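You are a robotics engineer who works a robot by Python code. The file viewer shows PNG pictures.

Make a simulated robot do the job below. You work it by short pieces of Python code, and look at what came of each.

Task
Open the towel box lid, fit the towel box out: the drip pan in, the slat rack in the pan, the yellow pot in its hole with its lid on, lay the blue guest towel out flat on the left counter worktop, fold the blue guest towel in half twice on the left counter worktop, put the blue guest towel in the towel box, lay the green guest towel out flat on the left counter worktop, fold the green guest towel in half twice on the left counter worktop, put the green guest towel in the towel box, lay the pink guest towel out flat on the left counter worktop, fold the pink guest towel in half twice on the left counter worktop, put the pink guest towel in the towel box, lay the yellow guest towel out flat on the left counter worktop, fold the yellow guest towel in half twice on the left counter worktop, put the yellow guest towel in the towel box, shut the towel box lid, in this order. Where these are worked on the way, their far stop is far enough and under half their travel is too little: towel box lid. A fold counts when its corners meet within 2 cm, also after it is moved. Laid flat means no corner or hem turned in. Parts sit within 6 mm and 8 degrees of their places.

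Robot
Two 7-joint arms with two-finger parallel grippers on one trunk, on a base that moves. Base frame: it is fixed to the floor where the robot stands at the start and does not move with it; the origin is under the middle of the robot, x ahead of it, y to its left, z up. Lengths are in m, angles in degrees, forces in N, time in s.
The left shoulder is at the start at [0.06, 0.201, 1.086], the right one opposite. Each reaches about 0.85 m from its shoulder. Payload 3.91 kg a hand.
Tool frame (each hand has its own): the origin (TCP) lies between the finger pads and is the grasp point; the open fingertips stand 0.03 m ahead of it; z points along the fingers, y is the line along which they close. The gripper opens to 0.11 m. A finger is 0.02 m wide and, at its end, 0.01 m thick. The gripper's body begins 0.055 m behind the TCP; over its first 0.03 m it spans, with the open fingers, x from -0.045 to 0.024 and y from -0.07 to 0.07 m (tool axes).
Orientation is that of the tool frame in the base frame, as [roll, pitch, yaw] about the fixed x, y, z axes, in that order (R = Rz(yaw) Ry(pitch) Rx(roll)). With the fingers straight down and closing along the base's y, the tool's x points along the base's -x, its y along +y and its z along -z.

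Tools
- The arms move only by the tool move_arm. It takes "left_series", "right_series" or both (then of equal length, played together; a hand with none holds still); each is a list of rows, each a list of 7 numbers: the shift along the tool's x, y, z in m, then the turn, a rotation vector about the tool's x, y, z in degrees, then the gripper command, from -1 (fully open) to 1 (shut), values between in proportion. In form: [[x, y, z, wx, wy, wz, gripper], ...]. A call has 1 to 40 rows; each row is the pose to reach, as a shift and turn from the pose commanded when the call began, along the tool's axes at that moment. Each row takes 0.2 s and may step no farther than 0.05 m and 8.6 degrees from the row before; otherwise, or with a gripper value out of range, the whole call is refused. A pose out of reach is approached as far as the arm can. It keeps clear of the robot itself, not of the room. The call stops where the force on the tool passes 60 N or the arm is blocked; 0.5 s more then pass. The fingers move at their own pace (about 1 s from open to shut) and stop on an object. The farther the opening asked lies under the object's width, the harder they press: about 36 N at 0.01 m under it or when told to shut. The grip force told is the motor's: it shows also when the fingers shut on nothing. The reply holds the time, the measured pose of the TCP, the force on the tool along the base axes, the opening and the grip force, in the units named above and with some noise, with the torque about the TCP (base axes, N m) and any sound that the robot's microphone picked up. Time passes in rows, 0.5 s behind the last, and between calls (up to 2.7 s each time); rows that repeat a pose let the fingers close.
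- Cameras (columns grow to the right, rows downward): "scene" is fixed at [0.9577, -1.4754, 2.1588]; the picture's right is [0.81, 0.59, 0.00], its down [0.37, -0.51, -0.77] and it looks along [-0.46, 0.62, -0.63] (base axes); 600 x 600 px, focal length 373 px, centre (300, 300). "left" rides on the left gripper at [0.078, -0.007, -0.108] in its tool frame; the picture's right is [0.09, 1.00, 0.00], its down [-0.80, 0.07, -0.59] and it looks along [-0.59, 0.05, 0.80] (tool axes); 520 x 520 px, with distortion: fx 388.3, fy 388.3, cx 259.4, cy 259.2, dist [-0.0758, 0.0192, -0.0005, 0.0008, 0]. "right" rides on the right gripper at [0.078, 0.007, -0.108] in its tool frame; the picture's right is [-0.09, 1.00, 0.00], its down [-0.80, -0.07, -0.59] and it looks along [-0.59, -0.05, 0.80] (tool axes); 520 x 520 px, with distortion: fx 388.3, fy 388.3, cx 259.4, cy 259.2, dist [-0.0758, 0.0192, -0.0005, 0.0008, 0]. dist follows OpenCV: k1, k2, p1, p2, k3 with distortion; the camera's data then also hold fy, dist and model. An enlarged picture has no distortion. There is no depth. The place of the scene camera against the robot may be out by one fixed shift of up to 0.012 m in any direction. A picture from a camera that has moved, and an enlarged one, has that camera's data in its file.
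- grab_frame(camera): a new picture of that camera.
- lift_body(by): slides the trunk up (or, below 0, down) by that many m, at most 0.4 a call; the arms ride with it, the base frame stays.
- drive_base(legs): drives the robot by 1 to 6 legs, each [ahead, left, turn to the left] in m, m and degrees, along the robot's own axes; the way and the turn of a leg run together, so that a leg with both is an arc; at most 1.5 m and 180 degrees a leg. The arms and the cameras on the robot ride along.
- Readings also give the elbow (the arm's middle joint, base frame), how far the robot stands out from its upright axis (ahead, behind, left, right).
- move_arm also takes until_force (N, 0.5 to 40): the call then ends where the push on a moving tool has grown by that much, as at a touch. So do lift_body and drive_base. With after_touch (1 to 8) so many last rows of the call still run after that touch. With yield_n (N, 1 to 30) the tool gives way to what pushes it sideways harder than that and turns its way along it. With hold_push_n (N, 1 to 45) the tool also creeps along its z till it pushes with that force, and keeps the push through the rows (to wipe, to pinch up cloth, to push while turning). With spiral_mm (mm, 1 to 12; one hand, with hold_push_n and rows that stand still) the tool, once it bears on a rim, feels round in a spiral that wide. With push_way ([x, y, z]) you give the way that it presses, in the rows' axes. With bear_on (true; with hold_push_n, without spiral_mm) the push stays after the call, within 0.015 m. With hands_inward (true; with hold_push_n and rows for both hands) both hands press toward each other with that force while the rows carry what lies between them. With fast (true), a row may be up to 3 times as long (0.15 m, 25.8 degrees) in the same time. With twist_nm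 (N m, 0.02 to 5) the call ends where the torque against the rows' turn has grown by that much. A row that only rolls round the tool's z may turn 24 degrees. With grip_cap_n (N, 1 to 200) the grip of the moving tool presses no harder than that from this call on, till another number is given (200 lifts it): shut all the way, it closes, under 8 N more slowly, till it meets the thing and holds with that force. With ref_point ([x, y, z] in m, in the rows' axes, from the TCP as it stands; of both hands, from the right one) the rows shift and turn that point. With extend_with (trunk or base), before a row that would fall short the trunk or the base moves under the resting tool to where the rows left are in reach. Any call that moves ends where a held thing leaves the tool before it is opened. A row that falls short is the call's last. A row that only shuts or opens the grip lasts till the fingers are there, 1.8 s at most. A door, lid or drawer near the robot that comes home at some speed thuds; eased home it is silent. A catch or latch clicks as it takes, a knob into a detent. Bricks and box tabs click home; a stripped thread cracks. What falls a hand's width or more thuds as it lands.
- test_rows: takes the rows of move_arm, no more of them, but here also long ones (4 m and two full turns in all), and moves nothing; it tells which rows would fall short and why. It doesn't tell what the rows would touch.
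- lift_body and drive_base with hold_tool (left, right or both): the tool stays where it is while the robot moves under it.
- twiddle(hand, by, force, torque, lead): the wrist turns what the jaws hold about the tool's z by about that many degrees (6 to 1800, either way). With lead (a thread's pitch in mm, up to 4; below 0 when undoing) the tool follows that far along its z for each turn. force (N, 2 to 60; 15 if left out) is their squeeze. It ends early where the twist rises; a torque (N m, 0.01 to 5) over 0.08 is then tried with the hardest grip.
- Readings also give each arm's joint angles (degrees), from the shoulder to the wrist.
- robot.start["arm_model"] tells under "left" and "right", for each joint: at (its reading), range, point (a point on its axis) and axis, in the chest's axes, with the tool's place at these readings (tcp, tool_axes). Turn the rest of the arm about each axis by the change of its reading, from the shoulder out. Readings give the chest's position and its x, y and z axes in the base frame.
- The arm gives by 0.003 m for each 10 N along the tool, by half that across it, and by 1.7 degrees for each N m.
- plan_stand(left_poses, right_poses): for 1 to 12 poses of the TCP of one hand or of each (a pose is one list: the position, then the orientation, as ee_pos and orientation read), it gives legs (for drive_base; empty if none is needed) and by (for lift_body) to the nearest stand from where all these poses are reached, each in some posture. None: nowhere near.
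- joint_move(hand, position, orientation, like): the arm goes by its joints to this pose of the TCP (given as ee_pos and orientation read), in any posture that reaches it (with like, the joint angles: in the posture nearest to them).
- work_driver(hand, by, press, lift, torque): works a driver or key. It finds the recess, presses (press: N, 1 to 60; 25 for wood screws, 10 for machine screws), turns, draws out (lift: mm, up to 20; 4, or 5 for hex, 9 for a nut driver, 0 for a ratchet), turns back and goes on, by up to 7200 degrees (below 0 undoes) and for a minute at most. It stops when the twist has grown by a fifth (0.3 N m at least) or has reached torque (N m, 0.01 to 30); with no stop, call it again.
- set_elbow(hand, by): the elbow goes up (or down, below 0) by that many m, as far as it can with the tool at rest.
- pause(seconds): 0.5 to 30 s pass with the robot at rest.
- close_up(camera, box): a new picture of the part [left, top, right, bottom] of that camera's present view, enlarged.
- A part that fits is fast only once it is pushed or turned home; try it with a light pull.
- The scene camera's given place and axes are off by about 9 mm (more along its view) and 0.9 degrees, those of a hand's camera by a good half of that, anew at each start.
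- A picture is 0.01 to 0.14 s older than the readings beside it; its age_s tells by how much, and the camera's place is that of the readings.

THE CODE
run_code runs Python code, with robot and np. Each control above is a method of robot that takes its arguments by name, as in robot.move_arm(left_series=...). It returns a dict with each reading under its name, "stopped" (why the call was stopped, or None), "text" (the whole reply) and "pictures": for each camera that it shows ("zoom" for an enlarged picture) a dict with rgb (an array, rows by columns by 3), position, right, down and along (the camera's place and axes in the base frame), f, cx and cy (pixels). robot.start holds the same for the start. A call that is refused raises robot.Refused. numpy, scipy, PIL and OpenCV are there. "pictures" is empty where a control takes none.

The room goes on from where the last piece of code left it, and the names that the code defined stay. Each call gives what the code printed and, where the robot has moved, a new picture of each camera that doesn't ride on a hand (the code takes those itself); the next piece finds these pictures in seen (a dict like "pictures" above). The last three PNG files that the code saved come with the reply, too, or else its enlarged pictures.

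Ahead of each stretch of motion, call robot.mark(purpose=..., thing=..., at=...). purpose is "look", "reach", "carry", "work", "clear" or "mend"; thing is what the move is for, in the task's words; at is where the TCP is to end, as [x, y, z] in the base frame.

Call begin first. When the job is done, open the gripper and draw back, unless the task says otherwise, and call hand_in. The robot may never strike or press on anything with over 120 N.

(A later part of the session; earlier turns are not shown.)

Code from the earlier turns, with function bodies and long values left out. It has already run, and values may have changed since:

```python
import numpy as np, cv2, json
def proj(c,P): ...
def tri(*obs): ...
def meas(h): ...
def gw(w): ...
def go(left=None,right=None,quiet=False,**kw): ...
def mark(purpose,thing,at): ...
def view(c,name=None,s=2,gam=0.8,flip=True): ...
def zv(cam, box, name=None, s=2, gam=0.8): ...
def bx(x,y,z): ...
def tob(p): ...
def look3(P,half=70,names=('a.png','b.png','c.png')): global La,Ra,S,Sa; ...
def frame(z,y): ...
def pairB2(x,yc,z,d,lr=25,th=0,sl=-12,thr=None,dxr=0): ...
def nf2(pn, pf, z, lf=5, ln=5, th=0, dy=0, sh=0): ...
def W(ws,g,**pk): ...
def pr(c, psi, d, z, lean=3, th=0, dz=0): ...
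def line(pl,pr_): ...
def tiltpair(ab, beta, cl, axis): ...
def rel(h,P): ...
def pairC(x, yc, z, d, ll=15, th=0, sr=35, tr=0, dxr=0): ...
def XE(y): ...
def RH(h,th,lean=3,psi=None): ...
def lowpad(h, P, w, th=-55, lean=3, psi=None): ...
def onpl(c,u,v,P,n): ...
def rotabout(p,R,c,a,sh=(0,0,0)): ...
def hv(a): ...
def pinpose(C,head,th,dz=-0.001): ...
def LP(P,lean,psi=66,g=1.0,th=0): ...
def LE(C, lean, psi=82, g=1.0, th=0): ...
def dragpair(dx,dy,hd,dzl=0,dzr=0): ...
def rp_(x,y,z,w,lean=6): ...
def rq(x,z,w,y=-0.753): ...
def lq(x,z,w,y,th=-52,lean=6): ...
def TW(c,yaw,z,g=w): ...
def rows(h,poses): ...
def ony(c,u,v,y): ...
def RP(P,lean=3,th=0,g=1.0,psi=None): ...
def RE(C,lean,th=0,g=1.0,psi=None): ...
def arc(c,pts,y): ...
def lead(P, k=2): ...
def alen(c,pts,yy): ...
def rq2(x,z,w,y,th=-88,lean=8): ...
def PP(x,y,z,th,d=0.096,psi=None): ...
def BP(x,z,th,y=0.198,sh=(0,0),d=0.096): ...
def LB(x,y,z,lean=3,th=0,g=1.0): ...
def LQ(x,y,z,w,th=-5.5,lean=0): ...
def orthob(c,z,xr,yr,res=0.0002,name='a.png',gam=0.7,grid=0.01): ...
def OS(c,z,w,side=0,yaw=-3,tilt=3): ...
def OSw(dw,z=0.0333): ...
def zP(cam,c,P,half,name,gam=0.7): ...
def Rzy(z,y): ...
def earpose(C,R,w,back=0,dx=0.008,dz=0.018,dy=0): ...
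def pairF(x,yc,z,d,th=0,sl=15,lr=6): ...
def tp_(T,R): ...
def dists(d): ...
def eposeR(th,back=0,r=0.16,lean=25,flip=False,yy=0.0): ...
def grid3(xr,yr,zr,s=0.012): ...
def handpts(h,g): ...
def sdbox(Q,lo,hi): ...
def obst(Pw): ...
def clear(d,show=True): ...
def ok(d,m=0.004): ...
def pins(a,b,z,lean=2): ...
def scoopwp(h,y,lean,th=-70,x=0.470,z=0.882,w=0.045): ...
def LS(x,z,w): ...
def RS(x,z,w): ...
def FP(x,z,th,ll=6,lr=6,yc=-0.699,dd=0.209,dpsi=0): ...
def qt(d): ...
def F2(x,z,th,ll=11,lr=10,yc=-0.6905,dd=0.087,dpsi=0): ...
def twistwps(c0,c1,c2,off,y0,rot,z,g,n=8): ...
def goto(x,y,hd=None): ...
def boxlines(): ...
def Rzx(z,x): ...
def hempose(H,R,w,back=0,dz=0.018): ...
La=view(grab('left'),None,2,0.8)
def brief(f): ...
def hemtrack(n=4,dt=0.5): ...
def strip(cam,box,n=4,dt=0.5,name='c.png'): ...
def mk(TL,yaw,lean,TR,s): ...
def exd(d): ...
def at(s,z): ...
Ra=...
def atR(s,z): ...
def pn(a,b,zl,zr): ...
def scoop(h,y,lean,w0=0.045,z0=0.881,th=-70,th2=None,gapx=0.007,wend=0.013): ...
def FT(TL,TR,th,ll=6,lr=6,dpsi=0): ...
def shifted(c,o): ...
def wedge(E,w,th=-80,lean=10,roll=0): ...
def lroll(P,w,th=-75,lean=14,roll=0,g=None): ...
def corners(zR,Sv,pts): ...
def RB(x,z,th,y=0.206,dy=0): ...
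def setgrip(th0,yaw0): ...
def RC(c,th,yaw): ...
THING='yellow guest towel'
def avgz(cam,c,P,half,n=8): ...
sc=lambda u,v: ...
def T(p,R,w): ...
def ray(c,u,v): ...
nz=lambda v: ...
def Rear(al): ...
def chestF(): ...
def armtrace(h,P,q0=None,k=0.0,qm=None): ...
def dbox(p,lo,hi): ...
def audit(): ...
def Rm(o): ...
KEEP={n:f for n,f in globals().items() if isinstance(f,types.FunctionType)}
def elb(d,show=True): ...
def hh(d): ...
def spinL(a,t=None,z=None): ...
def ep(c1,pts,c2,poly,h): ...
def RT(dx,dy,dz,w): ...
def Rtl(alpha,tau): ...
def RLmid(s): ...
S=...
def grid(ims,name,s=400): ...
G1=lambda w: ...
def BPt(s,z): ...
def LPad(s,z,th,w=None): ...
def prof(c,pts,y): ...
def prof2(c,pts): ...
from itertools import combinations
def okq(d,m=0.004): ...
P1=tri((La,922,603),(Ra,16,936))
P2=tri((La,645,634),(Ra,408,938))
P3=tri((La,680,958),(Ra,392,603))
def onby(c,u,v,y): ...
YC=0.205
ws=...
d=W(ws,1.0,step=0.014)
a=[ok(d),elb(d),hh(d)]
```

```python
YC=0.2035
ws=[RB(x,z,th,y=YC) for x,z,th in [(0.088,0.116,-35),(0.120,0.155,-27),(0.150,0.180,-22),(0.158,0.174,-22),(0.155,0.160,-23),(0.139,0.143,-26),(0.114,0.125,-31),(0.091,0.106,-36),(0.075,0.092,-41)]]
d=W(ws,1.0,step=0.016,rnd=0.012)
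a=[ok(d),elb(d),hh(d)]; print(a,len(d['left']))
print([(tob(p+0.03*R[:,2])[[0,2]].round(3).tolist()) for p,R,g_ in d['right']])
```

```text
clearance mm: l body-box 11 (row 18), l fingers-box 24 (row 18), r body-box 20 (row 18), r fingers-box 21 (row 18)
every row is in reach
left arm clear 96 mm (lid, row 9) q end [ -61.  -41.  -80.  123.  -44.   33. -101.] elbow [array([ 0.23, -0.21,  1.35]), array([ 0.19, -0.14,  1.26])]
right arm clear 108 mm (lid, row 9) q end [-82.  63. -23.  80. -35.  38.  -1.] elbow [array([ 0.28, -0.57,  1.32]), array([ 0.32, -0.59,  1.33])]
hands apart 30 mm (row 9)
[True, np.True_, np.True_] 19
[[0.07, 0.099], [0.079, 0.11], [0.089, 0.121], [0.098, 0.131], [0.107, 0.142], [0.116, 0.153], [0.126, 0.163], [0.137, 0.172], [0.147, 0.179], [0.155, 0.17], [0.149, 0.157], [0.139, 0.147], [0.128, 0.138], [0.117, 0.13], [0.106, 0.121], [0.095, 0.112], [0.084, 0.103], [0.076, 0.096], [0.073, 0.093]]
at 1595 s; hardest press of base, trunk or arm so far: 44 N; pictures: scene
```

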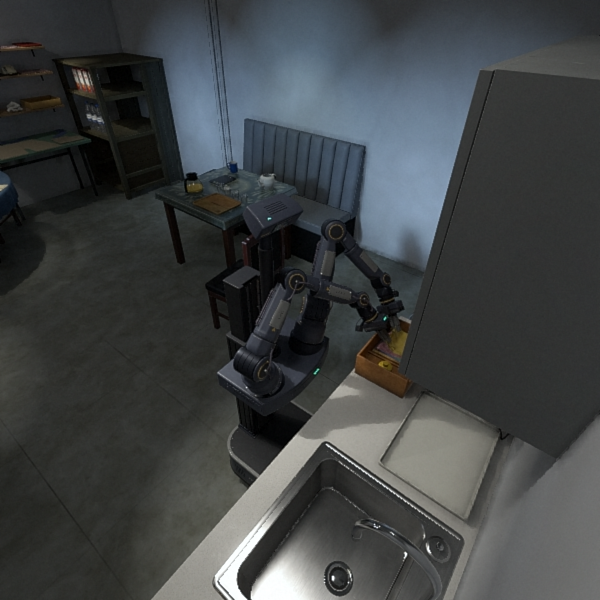

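```python
ws=[RB(x,z,th,y=YC) for x,z,th in [(0.088,0.113,-35),(0.116,0.142,-28),(0.141,0.171,-23),(0.156,0.188,-21),(0.158,0.174,-22),(0.155,0.160,-23),(0.139,0.143,-26),(0.114,0.125,-31),(0.091,0.106,-36),(0.075,0.0925,-40)]]
d=W(ws,1.0,step=0.016,rnd=0.010)
a=[ok(d),elb(d),hh(d)]; print(a,len(d['left']))
print([(tob(p+0.03*R[:,2])[[0,2]].round(3).tolist()) for p,R,g_ in d['right']])
if all(a):
    mark('mend',THING,d['right'][-1][0])
    r=go(**d)
    look3(bx(0.08,0.18,0.08),30)
```

```text
clearance mm: l body-box 12 (row 19), r body-box 21 (row 19), r fingers-box 22 (row 19)
every row is in reach
left arm clear 96 mm (lid, row 10) q end [-62. -41. -79. 122. -45.  35. -99.] elbow [array([ 0.24, -0.22,  1.36]), array([ 0.19, -0.14,  1.26])]
right arm clear 108 mm (lid, row 10) q end [-81.  62. -21.  79. -35.  39.  -1.] elbow [array([ 0.28, -0.57,  1.32]), array([ 0.32, -0.59,  1.33])]
hands apart 30 mm (row 10)
[True, np.True_, np.True_] 20
[[0.07, 0.099], [0.08, 0.109], [0.09, 0.118], [0.1, 0.129], [0.109, 0.139], [0.119, 0.149], [0.128, 0.16], [0.138, 0.171], [0.147, 0.182], [0.155, 0.185], [0.155, 0.17], [0.149, 0.158], [0.139, 0.147], [0.128, 0.138], [0.117, 0.13], [0.106, 0.121], [0.095, 0.112], [0.084, 0.103], [0.076, 0.097], [0.073, 0.094]]
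t=1599.1 stop=None
 l p=[0.6079, -0.2439, 1.0218] o=[139.5, 11.9, 78.7] F=[0.5, 0.4, 0.8] M=[-0.02, 0.11, -0.03] w=0.0050 gf=5.0 q=[-55.6, -17.4, -89.4, 122.4, 10.4, 26.8, -148.6]
 r p=[0.6012, -0.3392, 1.0236] o=[-139.2, 6.3, -85.9] F=[0.2, 0.0, -0.2] M=[0.0, 0.09, 0.0] w=0.0040 gf=35.8 q=[-89.6, 66.2, -35.5, 79.7, -14.6, 35.4, -14.5]
  >> left joints allow a turn about the tool's z of: [90.0, -350.0] | right joints allow a turn about the tool's z of: [30.0, -190.0] | hardest press of base, trunk or arm so far: 44 N | stops so far: 1
at 1599 s; hardest press of base, trunk or arm so far: 44 N; pictures: scene, a.png, b.png, c.png
```

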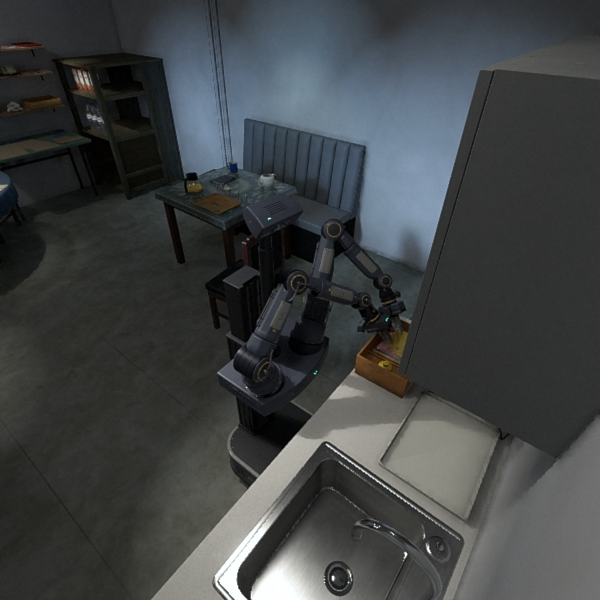

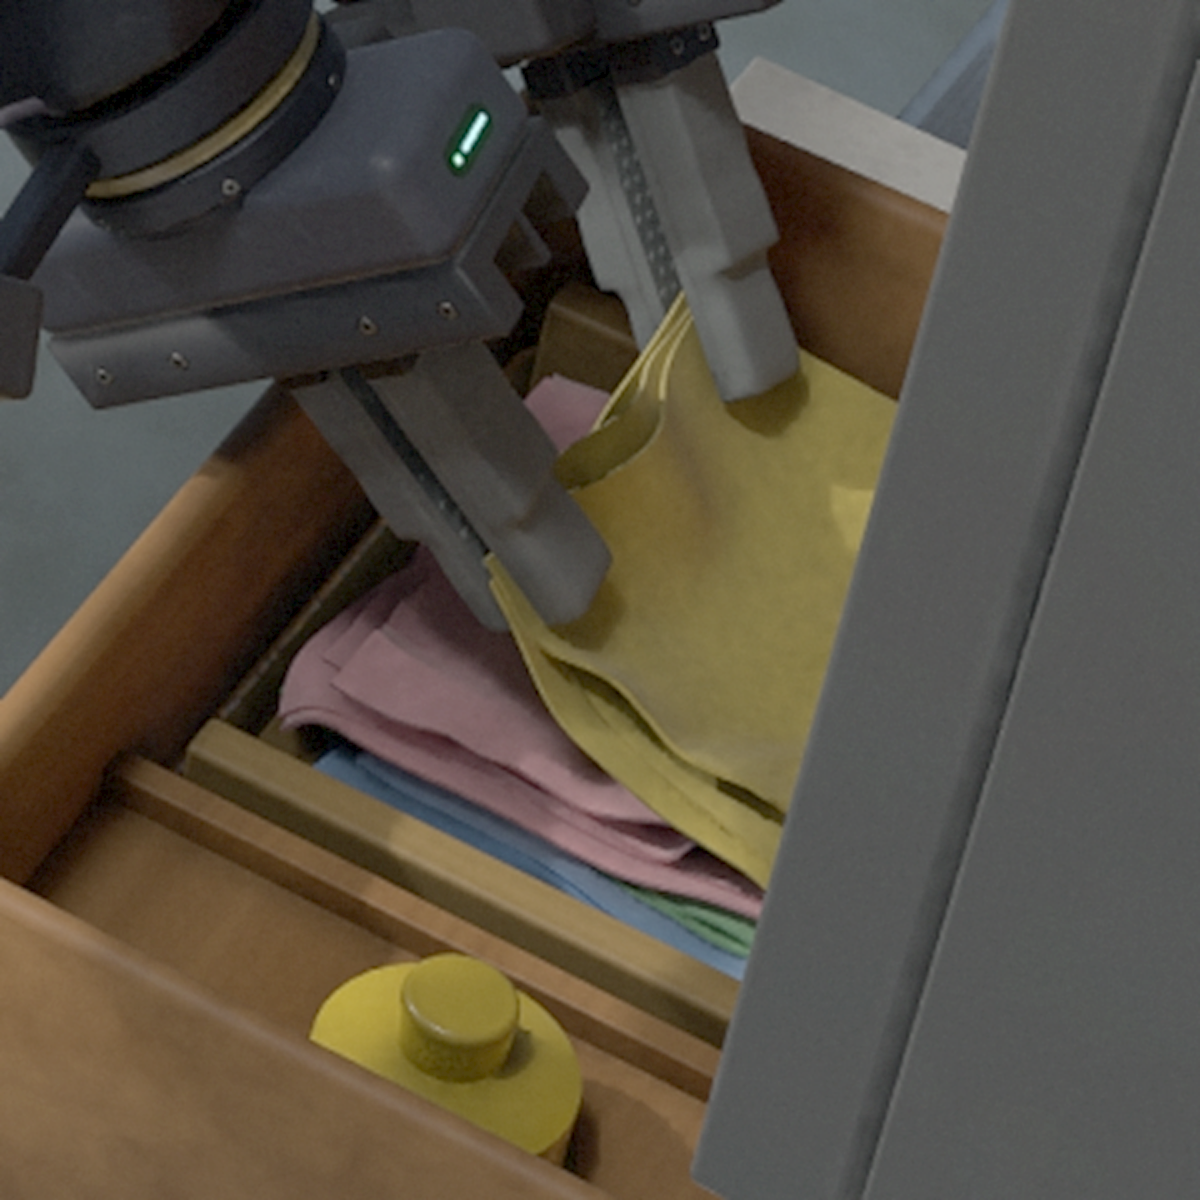

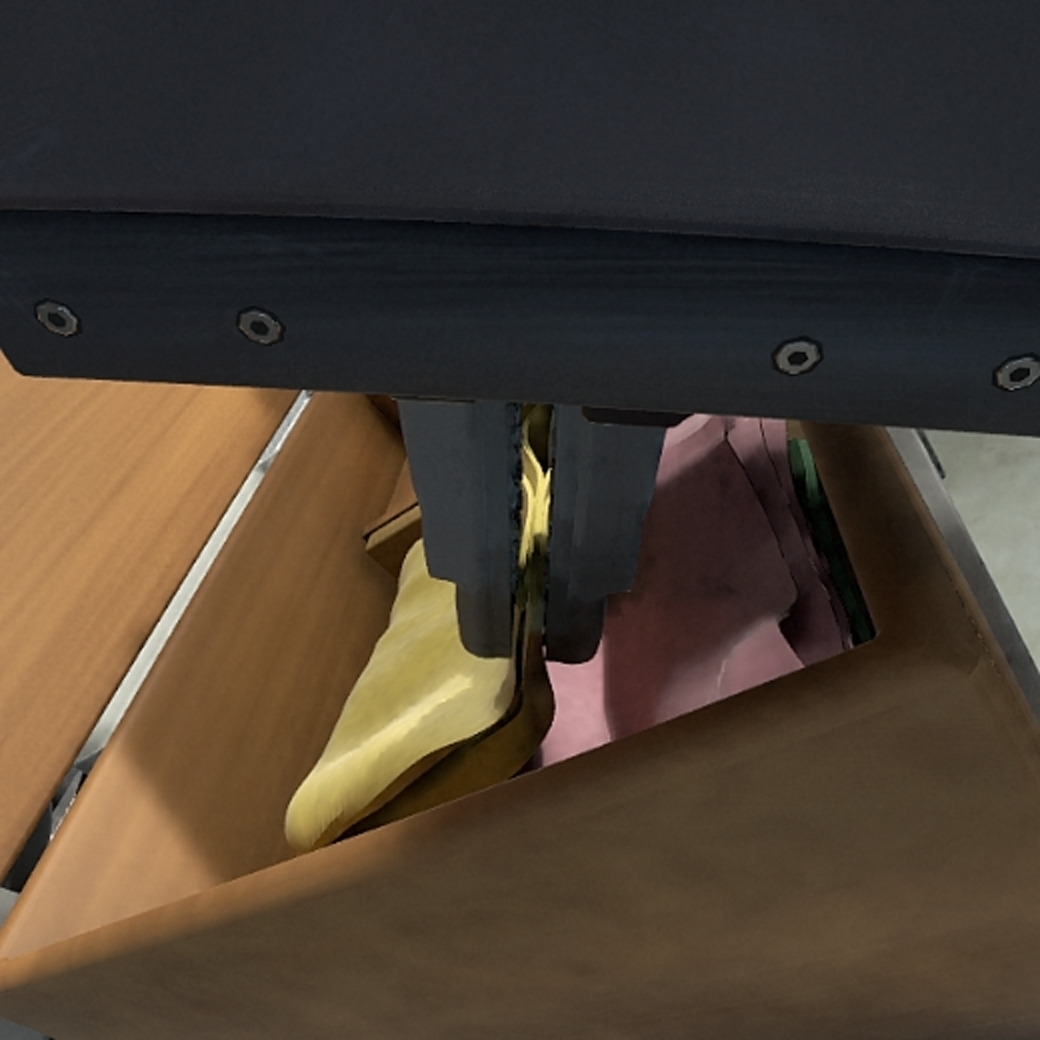

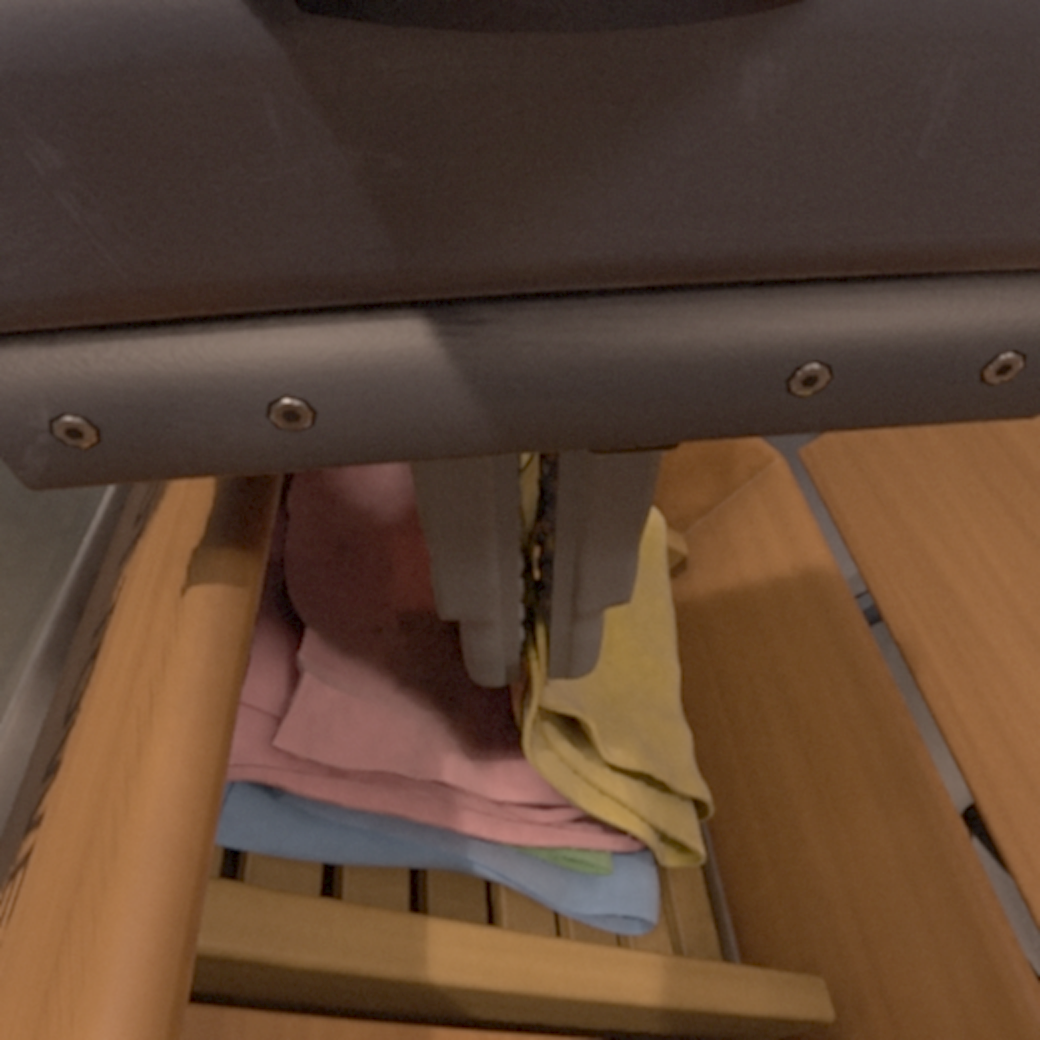

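```python
for y in (0.144,0.148):
    P=np.array([onby(Ra,u,v,y) for u,v in [(533,658),(531,700),(526,735),(533,765),(572,803),(620,828),(655,850),(700,864)]])
    print(y,P[:,[0,2]].round(4).tolist(),np.cumsum(np.linalg.norm(np.diff(P,axis=0),axis=1)).round(4))
print('pink top corner',[onby(Ra,273,743,y) for y in (0.143,0.145,0.147)])
print('pink top edge',[onby(Ra,u,v,0.145) for u,v in [(340,768),(430,778),(500,803),(565,806)]])
for h in ('left','right'):
    p,R=meas(h); print(h,tob(p+0.03*R[:,2]).round(4))
zR=zv('right',[210,600,570,900],'a.png',2,0.6)
z=avgz('scene',S,bx(0.04,0.15,0.06),8); Sv=view(z,'b.png',2,0.7,flip=False)
```

```text
0.144 [[0.0576, 0.1099], [0.066, 0.0993], [0.0734, 0.0889], [0.0828, 0.08], [0.1028, 0.0702], [0.1235, 0.0652], [0.1428, 0.0592], [0.1631, 0.0577]] [0.0135 0.0263 0.0392 0.0615 0.0828 0.103  0.1234]
0.148 [[0.0617, 0.1057], [0.0705, 0.0946], [0.0784, 0.0836], [0.0882, 0.0743], [0.1093, 0.064], [0.1311, 0.0587], [0.1514, 0.0523], [0.1727, 0.0507]] [0.0142 0.0277 0.0412 0.0647 0.0871 0.1084 0.1298]
pink top corner [array([0.0326, 0.143 , 0.0635]), array([0.034 , 0.145 , 0.0602]), array([0.0354, 0.147 , 0.0568])]
pink top edge [array([0.05  , 0.145 , 0.0578]), array([0.0684, 0.145 , 0.0632]), array([0.0893, 0.145 , 0.0608]), array([0.104 , 0.145 , 0.0667])]
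left [0.0759 0.2446 0.0921]
right [0.0718 0.1616 0.0936]
at 1599 s; hardest press of base, trunk or arm so far: 44 N; pictures: a.png, b.png
```

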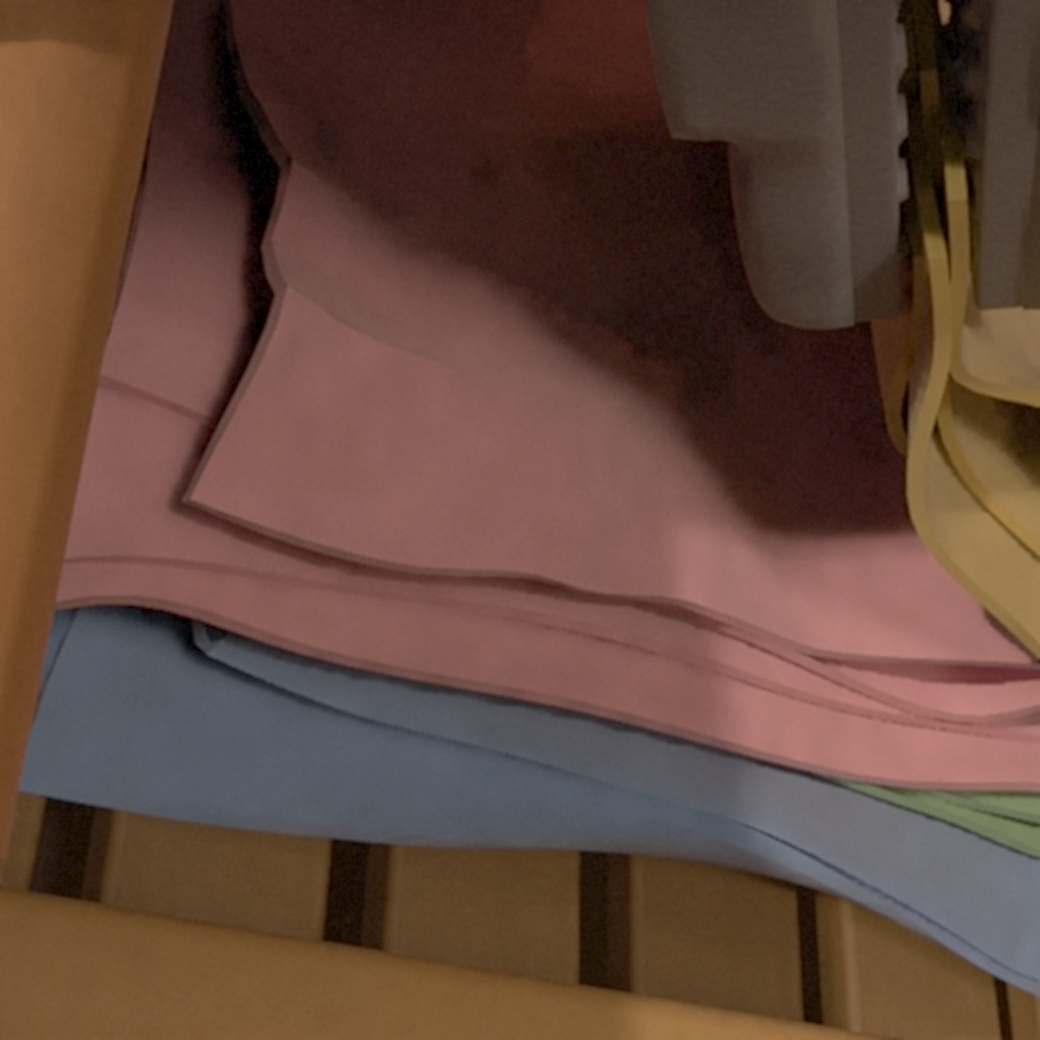

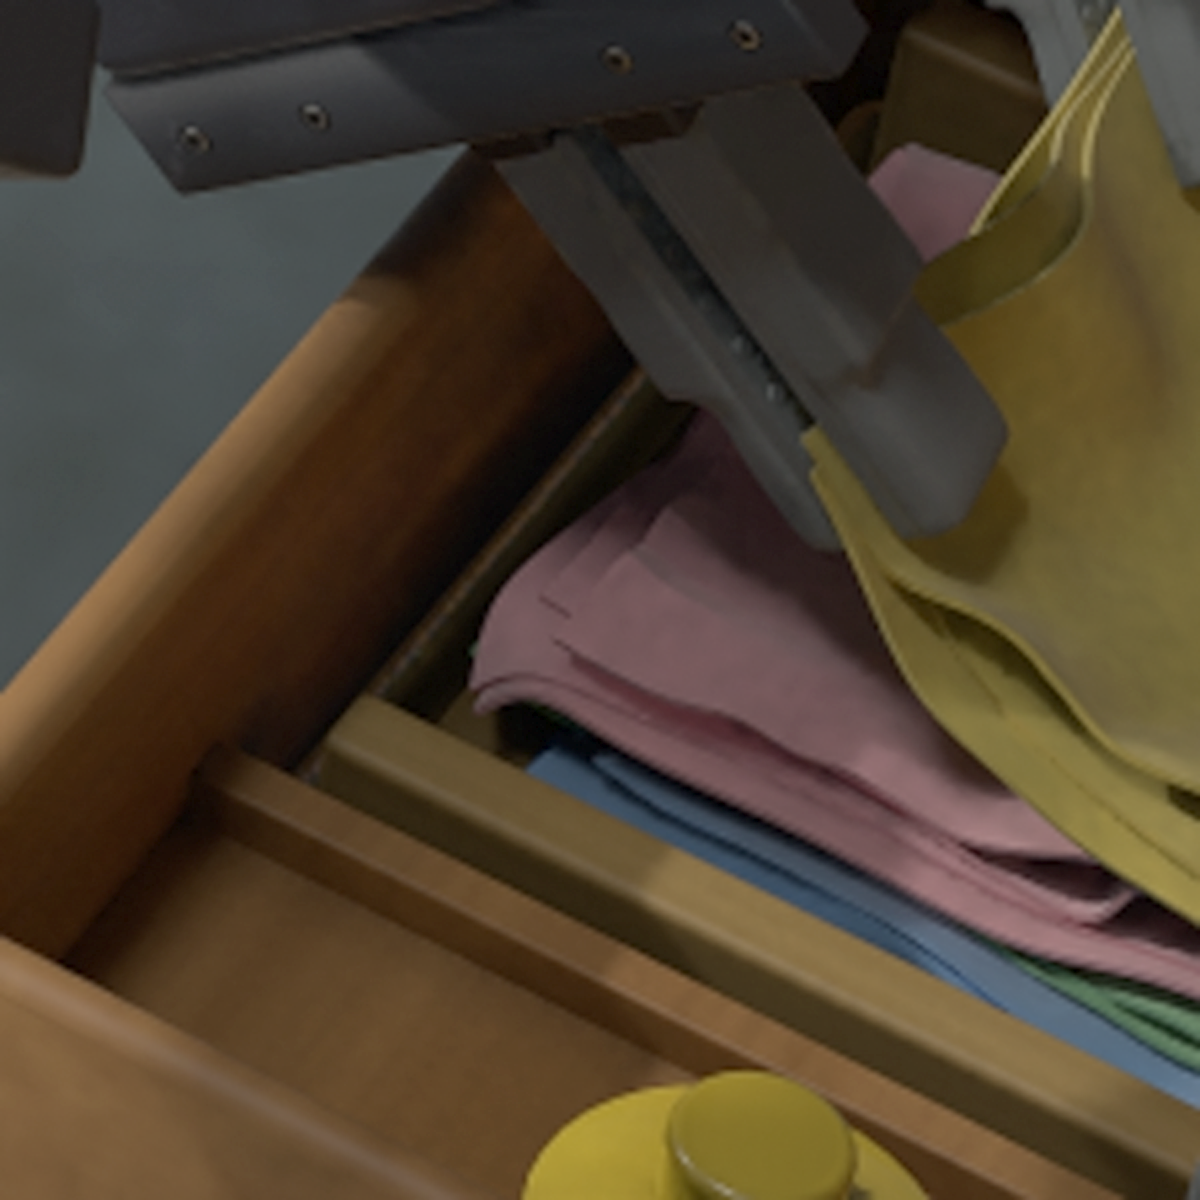

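```python
g2=gw(0.022)
rows=[(0.0755,0.089,-40,1.0),(0.0760,0.0885,-40,g2),(0.0795,0.0912,-40,g2),(0.0828,0.0942,-40,g2),(0.0828,0.0942,-40,g2),(0.0828,0.0942,-40,g2)]
d=dict(left=[],right=[])
for x,z,th,g_ in rows:
    w=RB(x,z,th,y=YC); d['left'].append((w[0][0],w[0][1],g_)); d['right'].append((w[1][0],w[1][1],g_))
for x,z,th in [(0.0795,0.0995,-40),(0.075,0.107,-39),(0.070,0.116,-38),(0.065,0.127,-36),(0.061,0.139,-33),(0.059,0.150,-30),(0.059,0.156,-28)]:
    w=RB(x,z,th,y=YC); d['left'].append((w[0][0],w[0][1],g2)); d['right'].append((w[1][0],w[1][1],g2))
a=[ok(d),elb(d),hh(d)]; print(a,len(d['left']))
if all(a):
    mark('clear',THING,d['right'][-1][0])
    r=go(**d)
    look3(bx(0.08,0.18,0.08),30)
```

```text
clearance mm: l body-box 8 (row 1), l fingers-box 12 (row 1), r body-box 17 (row 2), r fingers-box 9 (row 1)
Traceback (most recent call last):
  File "code822", line 8, in <module>
    a=[ok(d),elb(d),hh(d)]; print(a,len(d['left']))
       ~~^^^
  File "code453", line 45, in ok
    c=clear(d); rr=test(**d); return c>m and 'every row' in rr['text']
                   ~~~~^^^^^
TypeError: 'list' object is not callable
at 1599 s; hardest press of base, trunk or arm so far: 44 N; pictures: none, as the robot has not moved
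```

```python
rows=KEEP['rows']
print(audit())
a=[ok(d),elb(d),hh(d)]; print(a,len(d['left']))
if all(a):
    mark('clear',THING,d['right'][-1][0])
    r=go(**d)
    look3(bx(0.08,0.18,0.08),30)
```

```text
{'RLf': {'pairC'}}
clearance mm: l body-box 8 (row 1), l fingers-box 12 (row 1), r body-box 17 (row 2), r fingers-box 9 (row 1)
every row is in reach
left arm clear 111 mm (box, row 1) q end [ -51.  -23.  -68.  112.  -19.   51. -110.] elbow [array([ 0.23, -0.27,  1.39]), array([ 0.21, -0.21,  1.34])]
right arm clear 119 mm (box, row 1) q end [-75.  56. -15.  70. -22.  55. -18.] elbow [array([ 0.32, -0.61,  1.35]), array([ 0.35, -0.63,  1.36])]
hands apart 30 mm (row 10)
[True, np.True_, np.True_] 13
t=1602.7 stop=None
 l p=[0.5969, -0.2433, 1.0879] o=[151.9, 13.8, 81.5] F=[0.4, 0.3, 1.0] M=[-0.01, 0.09, -0.01] w=0.0220 gf=0.1 q=[-27.2, -11.0, -55.9, 112.2, 1.8, 49.4, -128.8]
 r p=[0.5909, -0.3385, 1.091] o=[-151.2, 7.5, -87.5] F=[0.7, 0.6, -0.5] M=[-0.04, 0.07, -0.04] w=0.0220 gf=0.0 q=[-81.7, 57.9, -26.8, 69.9, -9.0, 52.9, -25.2]
  >> left joints allow a turn about the tool's z of: [100.0, -310.0] | right joints allow a turn about the tool's z of: [80.0, -170.0] | hardest press of base, trunk or arm so far: 44 N | stops so far: 1
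at 1603 s; hardest press of base, trunk or arm so far: 44 N; pictures: scene, a.png, b.png, c.png
```

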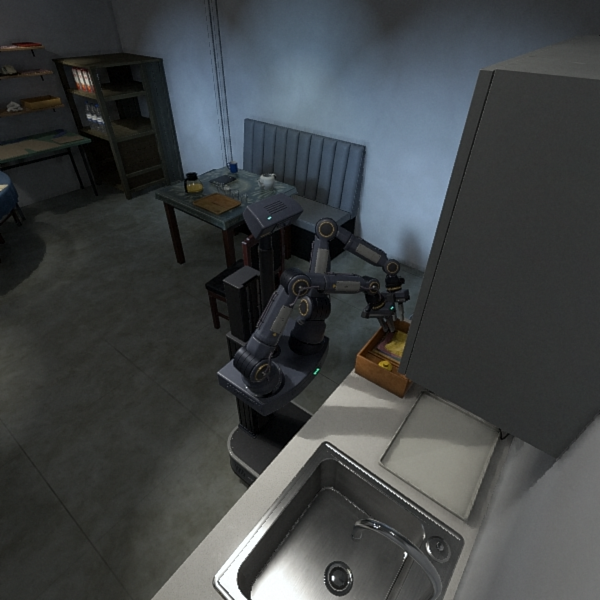

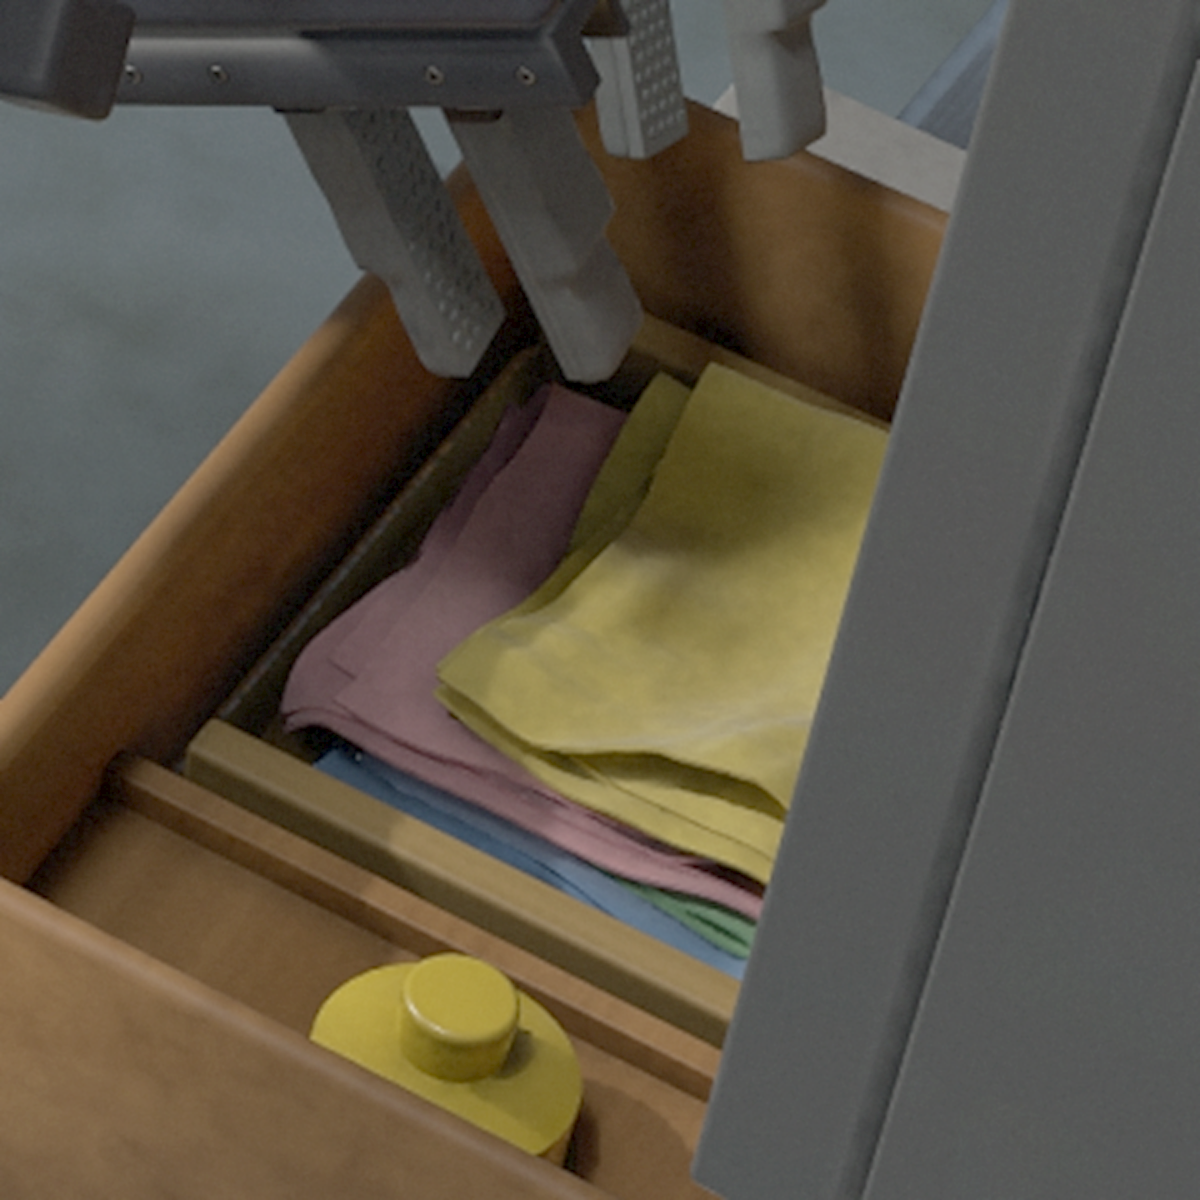

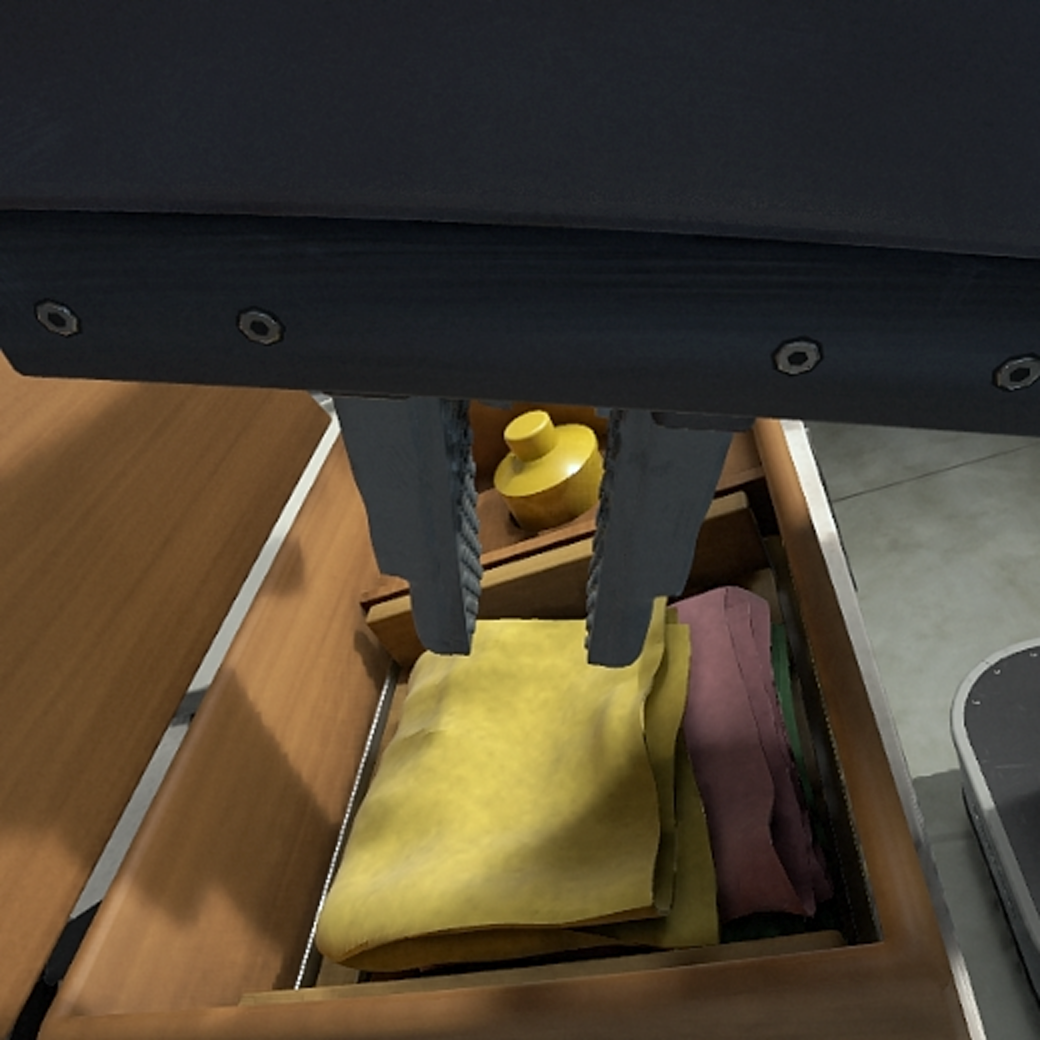

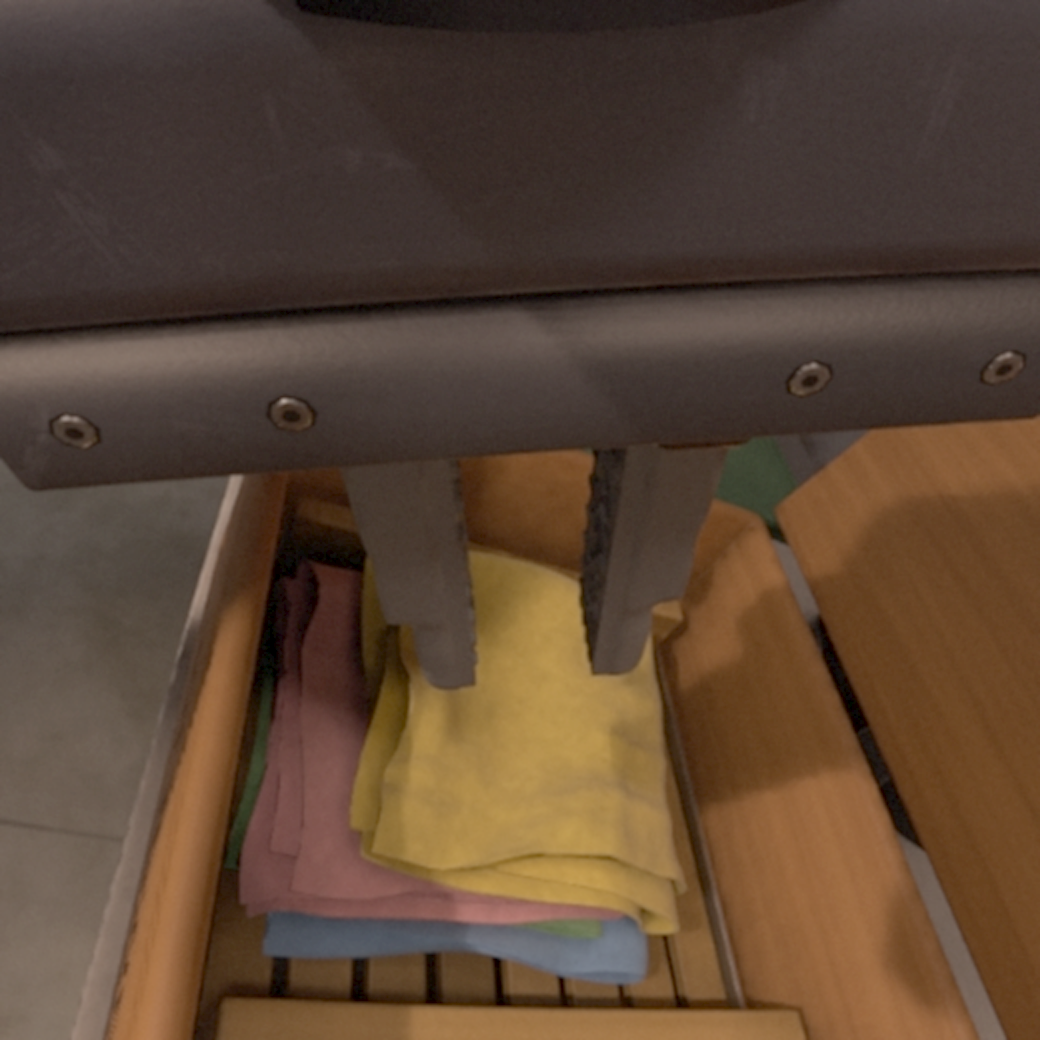

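```python
zL=zv('left',[620,530,800,710],'a.png',2,0.6)
zR=zv('right',[225,760,425,960],'b.png',2,0.6)
z=avgz('scene',S,bx(0.045,0.15,0.065),6); Sv=view(z,'c.png',2,0.7,flip=False)
```

```text
at 1603 s; hardest press of base, trunk or arm so far: 44 N; pictures: a.png, b.png, c.png
```

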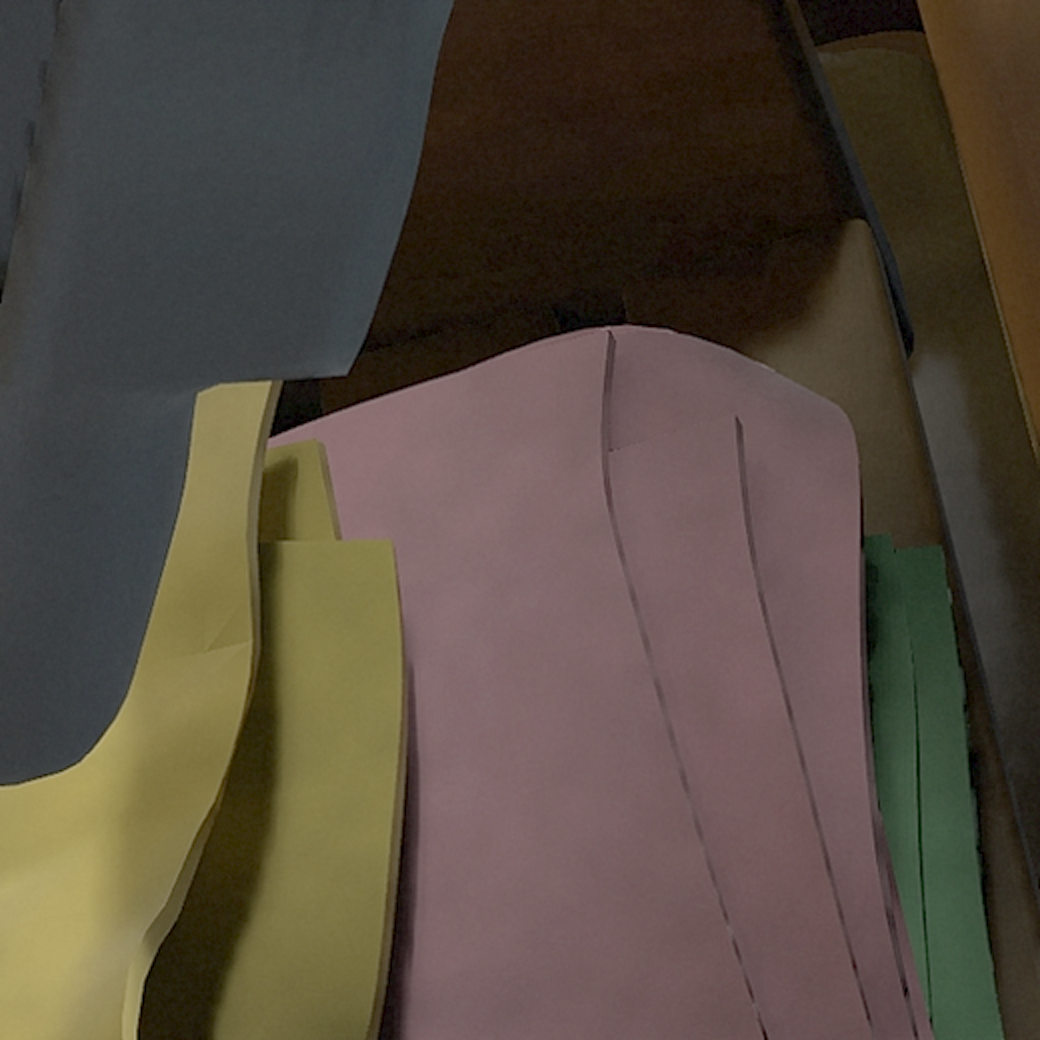

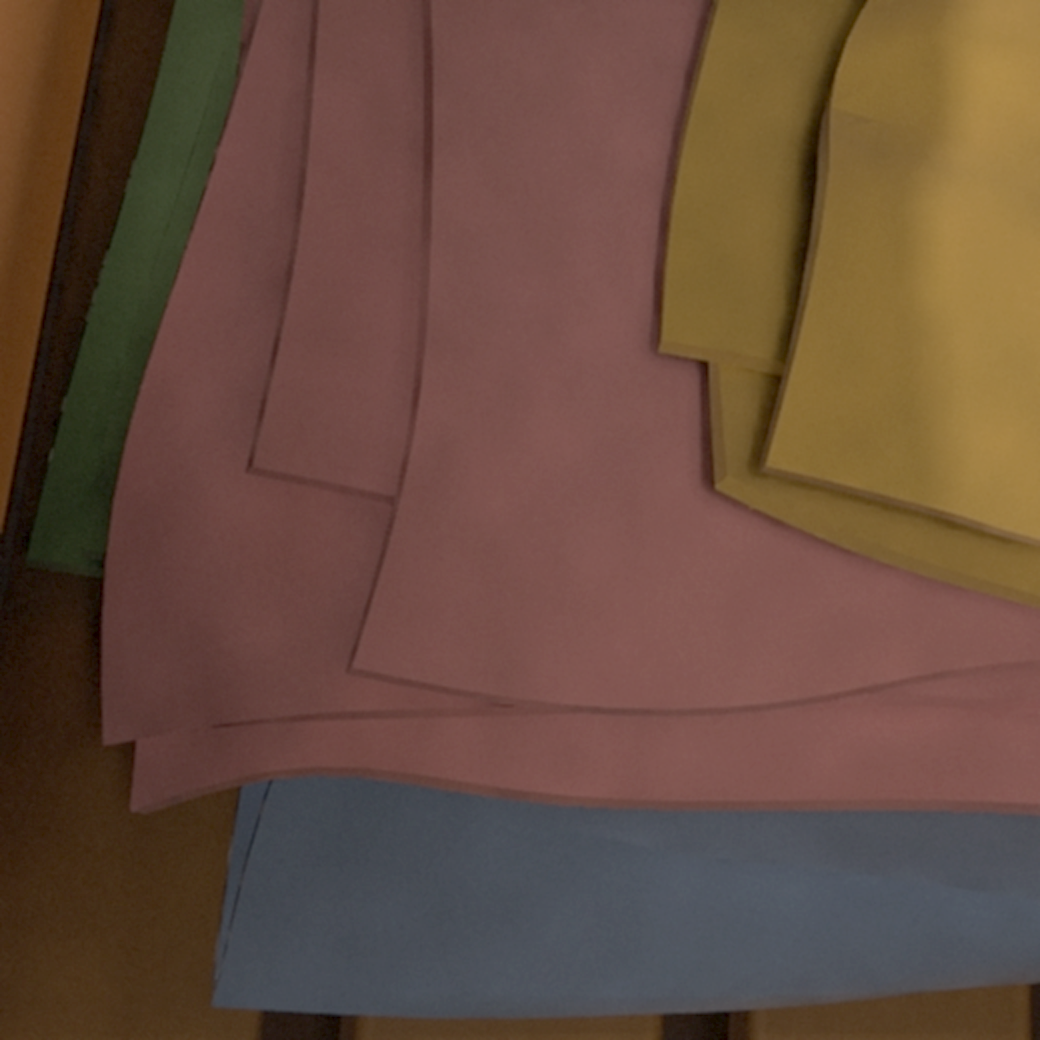

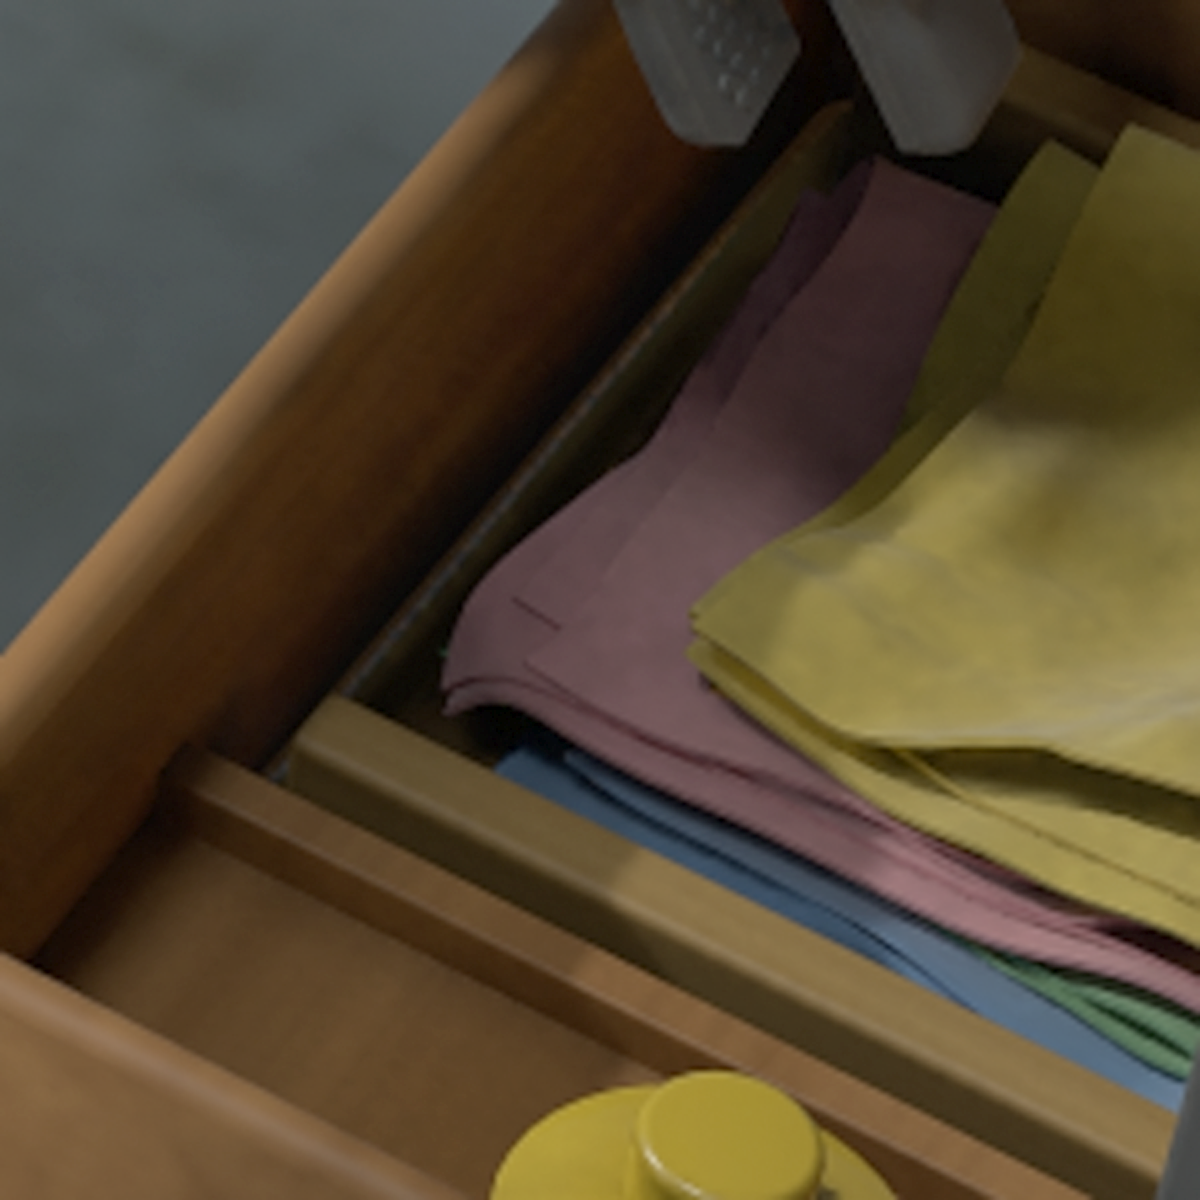

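```python
def T2(a,b):
    P,res=tri(a,b); return P,res
Y={}
Y['NR']=T2((zL,320,441),(zR,716,487)); Y['NL']=T2((zL,393,541),(zR,659,350))
Pk={}
Pk['top']=T2((zL,611,331),(zR,350,670)); Pk['3rd']=T2((zL,738,417),(zR,248,469))
offs=[np.array(s)-np.array(proj(Sv,P[0])) for P,s in [(Y['NR'],(688,652)),(Pk['top'],(525,662)),(Pk['3rd'],(513,598))]]
print(offs); off=np.mean(offs,axis=0)
Y['FL']=T2((zR,763,470),(Sv,692-offs[0][0],616-offs[0][1]))
Y['FL2']=T2((zR,763,470),(zL,281,372))
o2=(offs[1]+offs[2])/2
Pk['2nd']=T2((zR,103,743),(Sv,442-o2[0],690-o2[1])); Pk['bot']=T2((zR,132,810),(Sv,445-o2[0],714-o2[1]))
Pk['2ndL']=T2((zR,103,743),(zL,848,412))
for n,D in (('Y',Y),('P',Pk)):
    for k,(P,res) in D.items(): print(n,k,tob(P).round(4),res)
print({a+'-'+b:round(1000*np.linalg.norm(Pk[a][0]-Pk[b][0]),1) for a,b in combinations(Pk,2)})
print({a+'-'+b:round(1000*np.linalg.norm(Y[a][0]-Y[b][0]),1) for a,b in combinations(Y,2)})
# pink's top edge beside the yellow corner
print([onby(zR,u,v,y) for (u,v) in [(600,711),(700,711),(800,703)] for y in (0.1445,)])
```

```text
[array([ 5.5297, 28.6912]), array([-1.9086, 29.6138]), array([-5.3273, 28.3295])]
Y NR [0.0533 0.1549 0.062 ] [0.0002, 0.0002]
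Y NL [0.0501 0.1631 0.0601] [0.0001, 0.0001]
Y FL [0.0532 0.1528 0.0704] [0.0004, 0.0004]
Y FL2 [0.054  0.1537 0.0674] [0.0001, 0.0001]
P top [0.0354 0.1459 0.0561] [0.0, 0.0]
P 3rd [0.0288 0.156  0.0558] [0.0001, 0.0001]
P 2nd [0.0253 0.1455 0.0443] [0.0002, 0.0002]
P bot [0.0274 0.1425 0.0434] [0.0002, 0.0002]
P 2ndL [0.0245 0.1458 0.0438] [0.001, 0.001]
{'top-3rd': np.float64(12.0), 'top-2nd': np.float64(15.6), 'top-bot': np.float64(15.3), 'top-2ndL': np.float64(16.4), '3rd-2nd': np.float64(16.0), '3rd-bot': np.float64(18.3), '3rd-2ndL': np.float64(16.3), '2nd-bot': np.float64(3.8), '2nd-2ndL': np.float64(0.9), 'bot-2ndL': np.float64(4.4)}
{'NR-NL': np.float64(9.0), 'NR-FL': np.float64(8.7), 'NR-FL2': np.float64(5.7), 'NL-FL': np.float64(14.9), 'NL-FL2': np.float64(12.5), 'FL-FL2': np.float64(3.2)}
[array([0.0488, 0.1445, 0.0569]), array([0.0541, 0.1445, 0.0579]), array([0.059 , 0.1445, 0.0601])]
at 1603 s; hardest press of base, trunk or arm so far: 44 N; pictures: none, as the robot has not moved
```

```python
z=avgz('scene',S,bx(0.06,0.153,0.062),3,n=12); Sv2=view(z,'a.png',2,0.55,flip=False)
zR2=zv('right',[335,800,425,890],'b.png',2,0.5)
zL2=zv('left',[650,585,720,655],'c.png',2,0.45)
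```

```text
at 1603 s; hardest press of base, trunk or arm so far: 44 N; pictures: a.png, b.png, c.png
```

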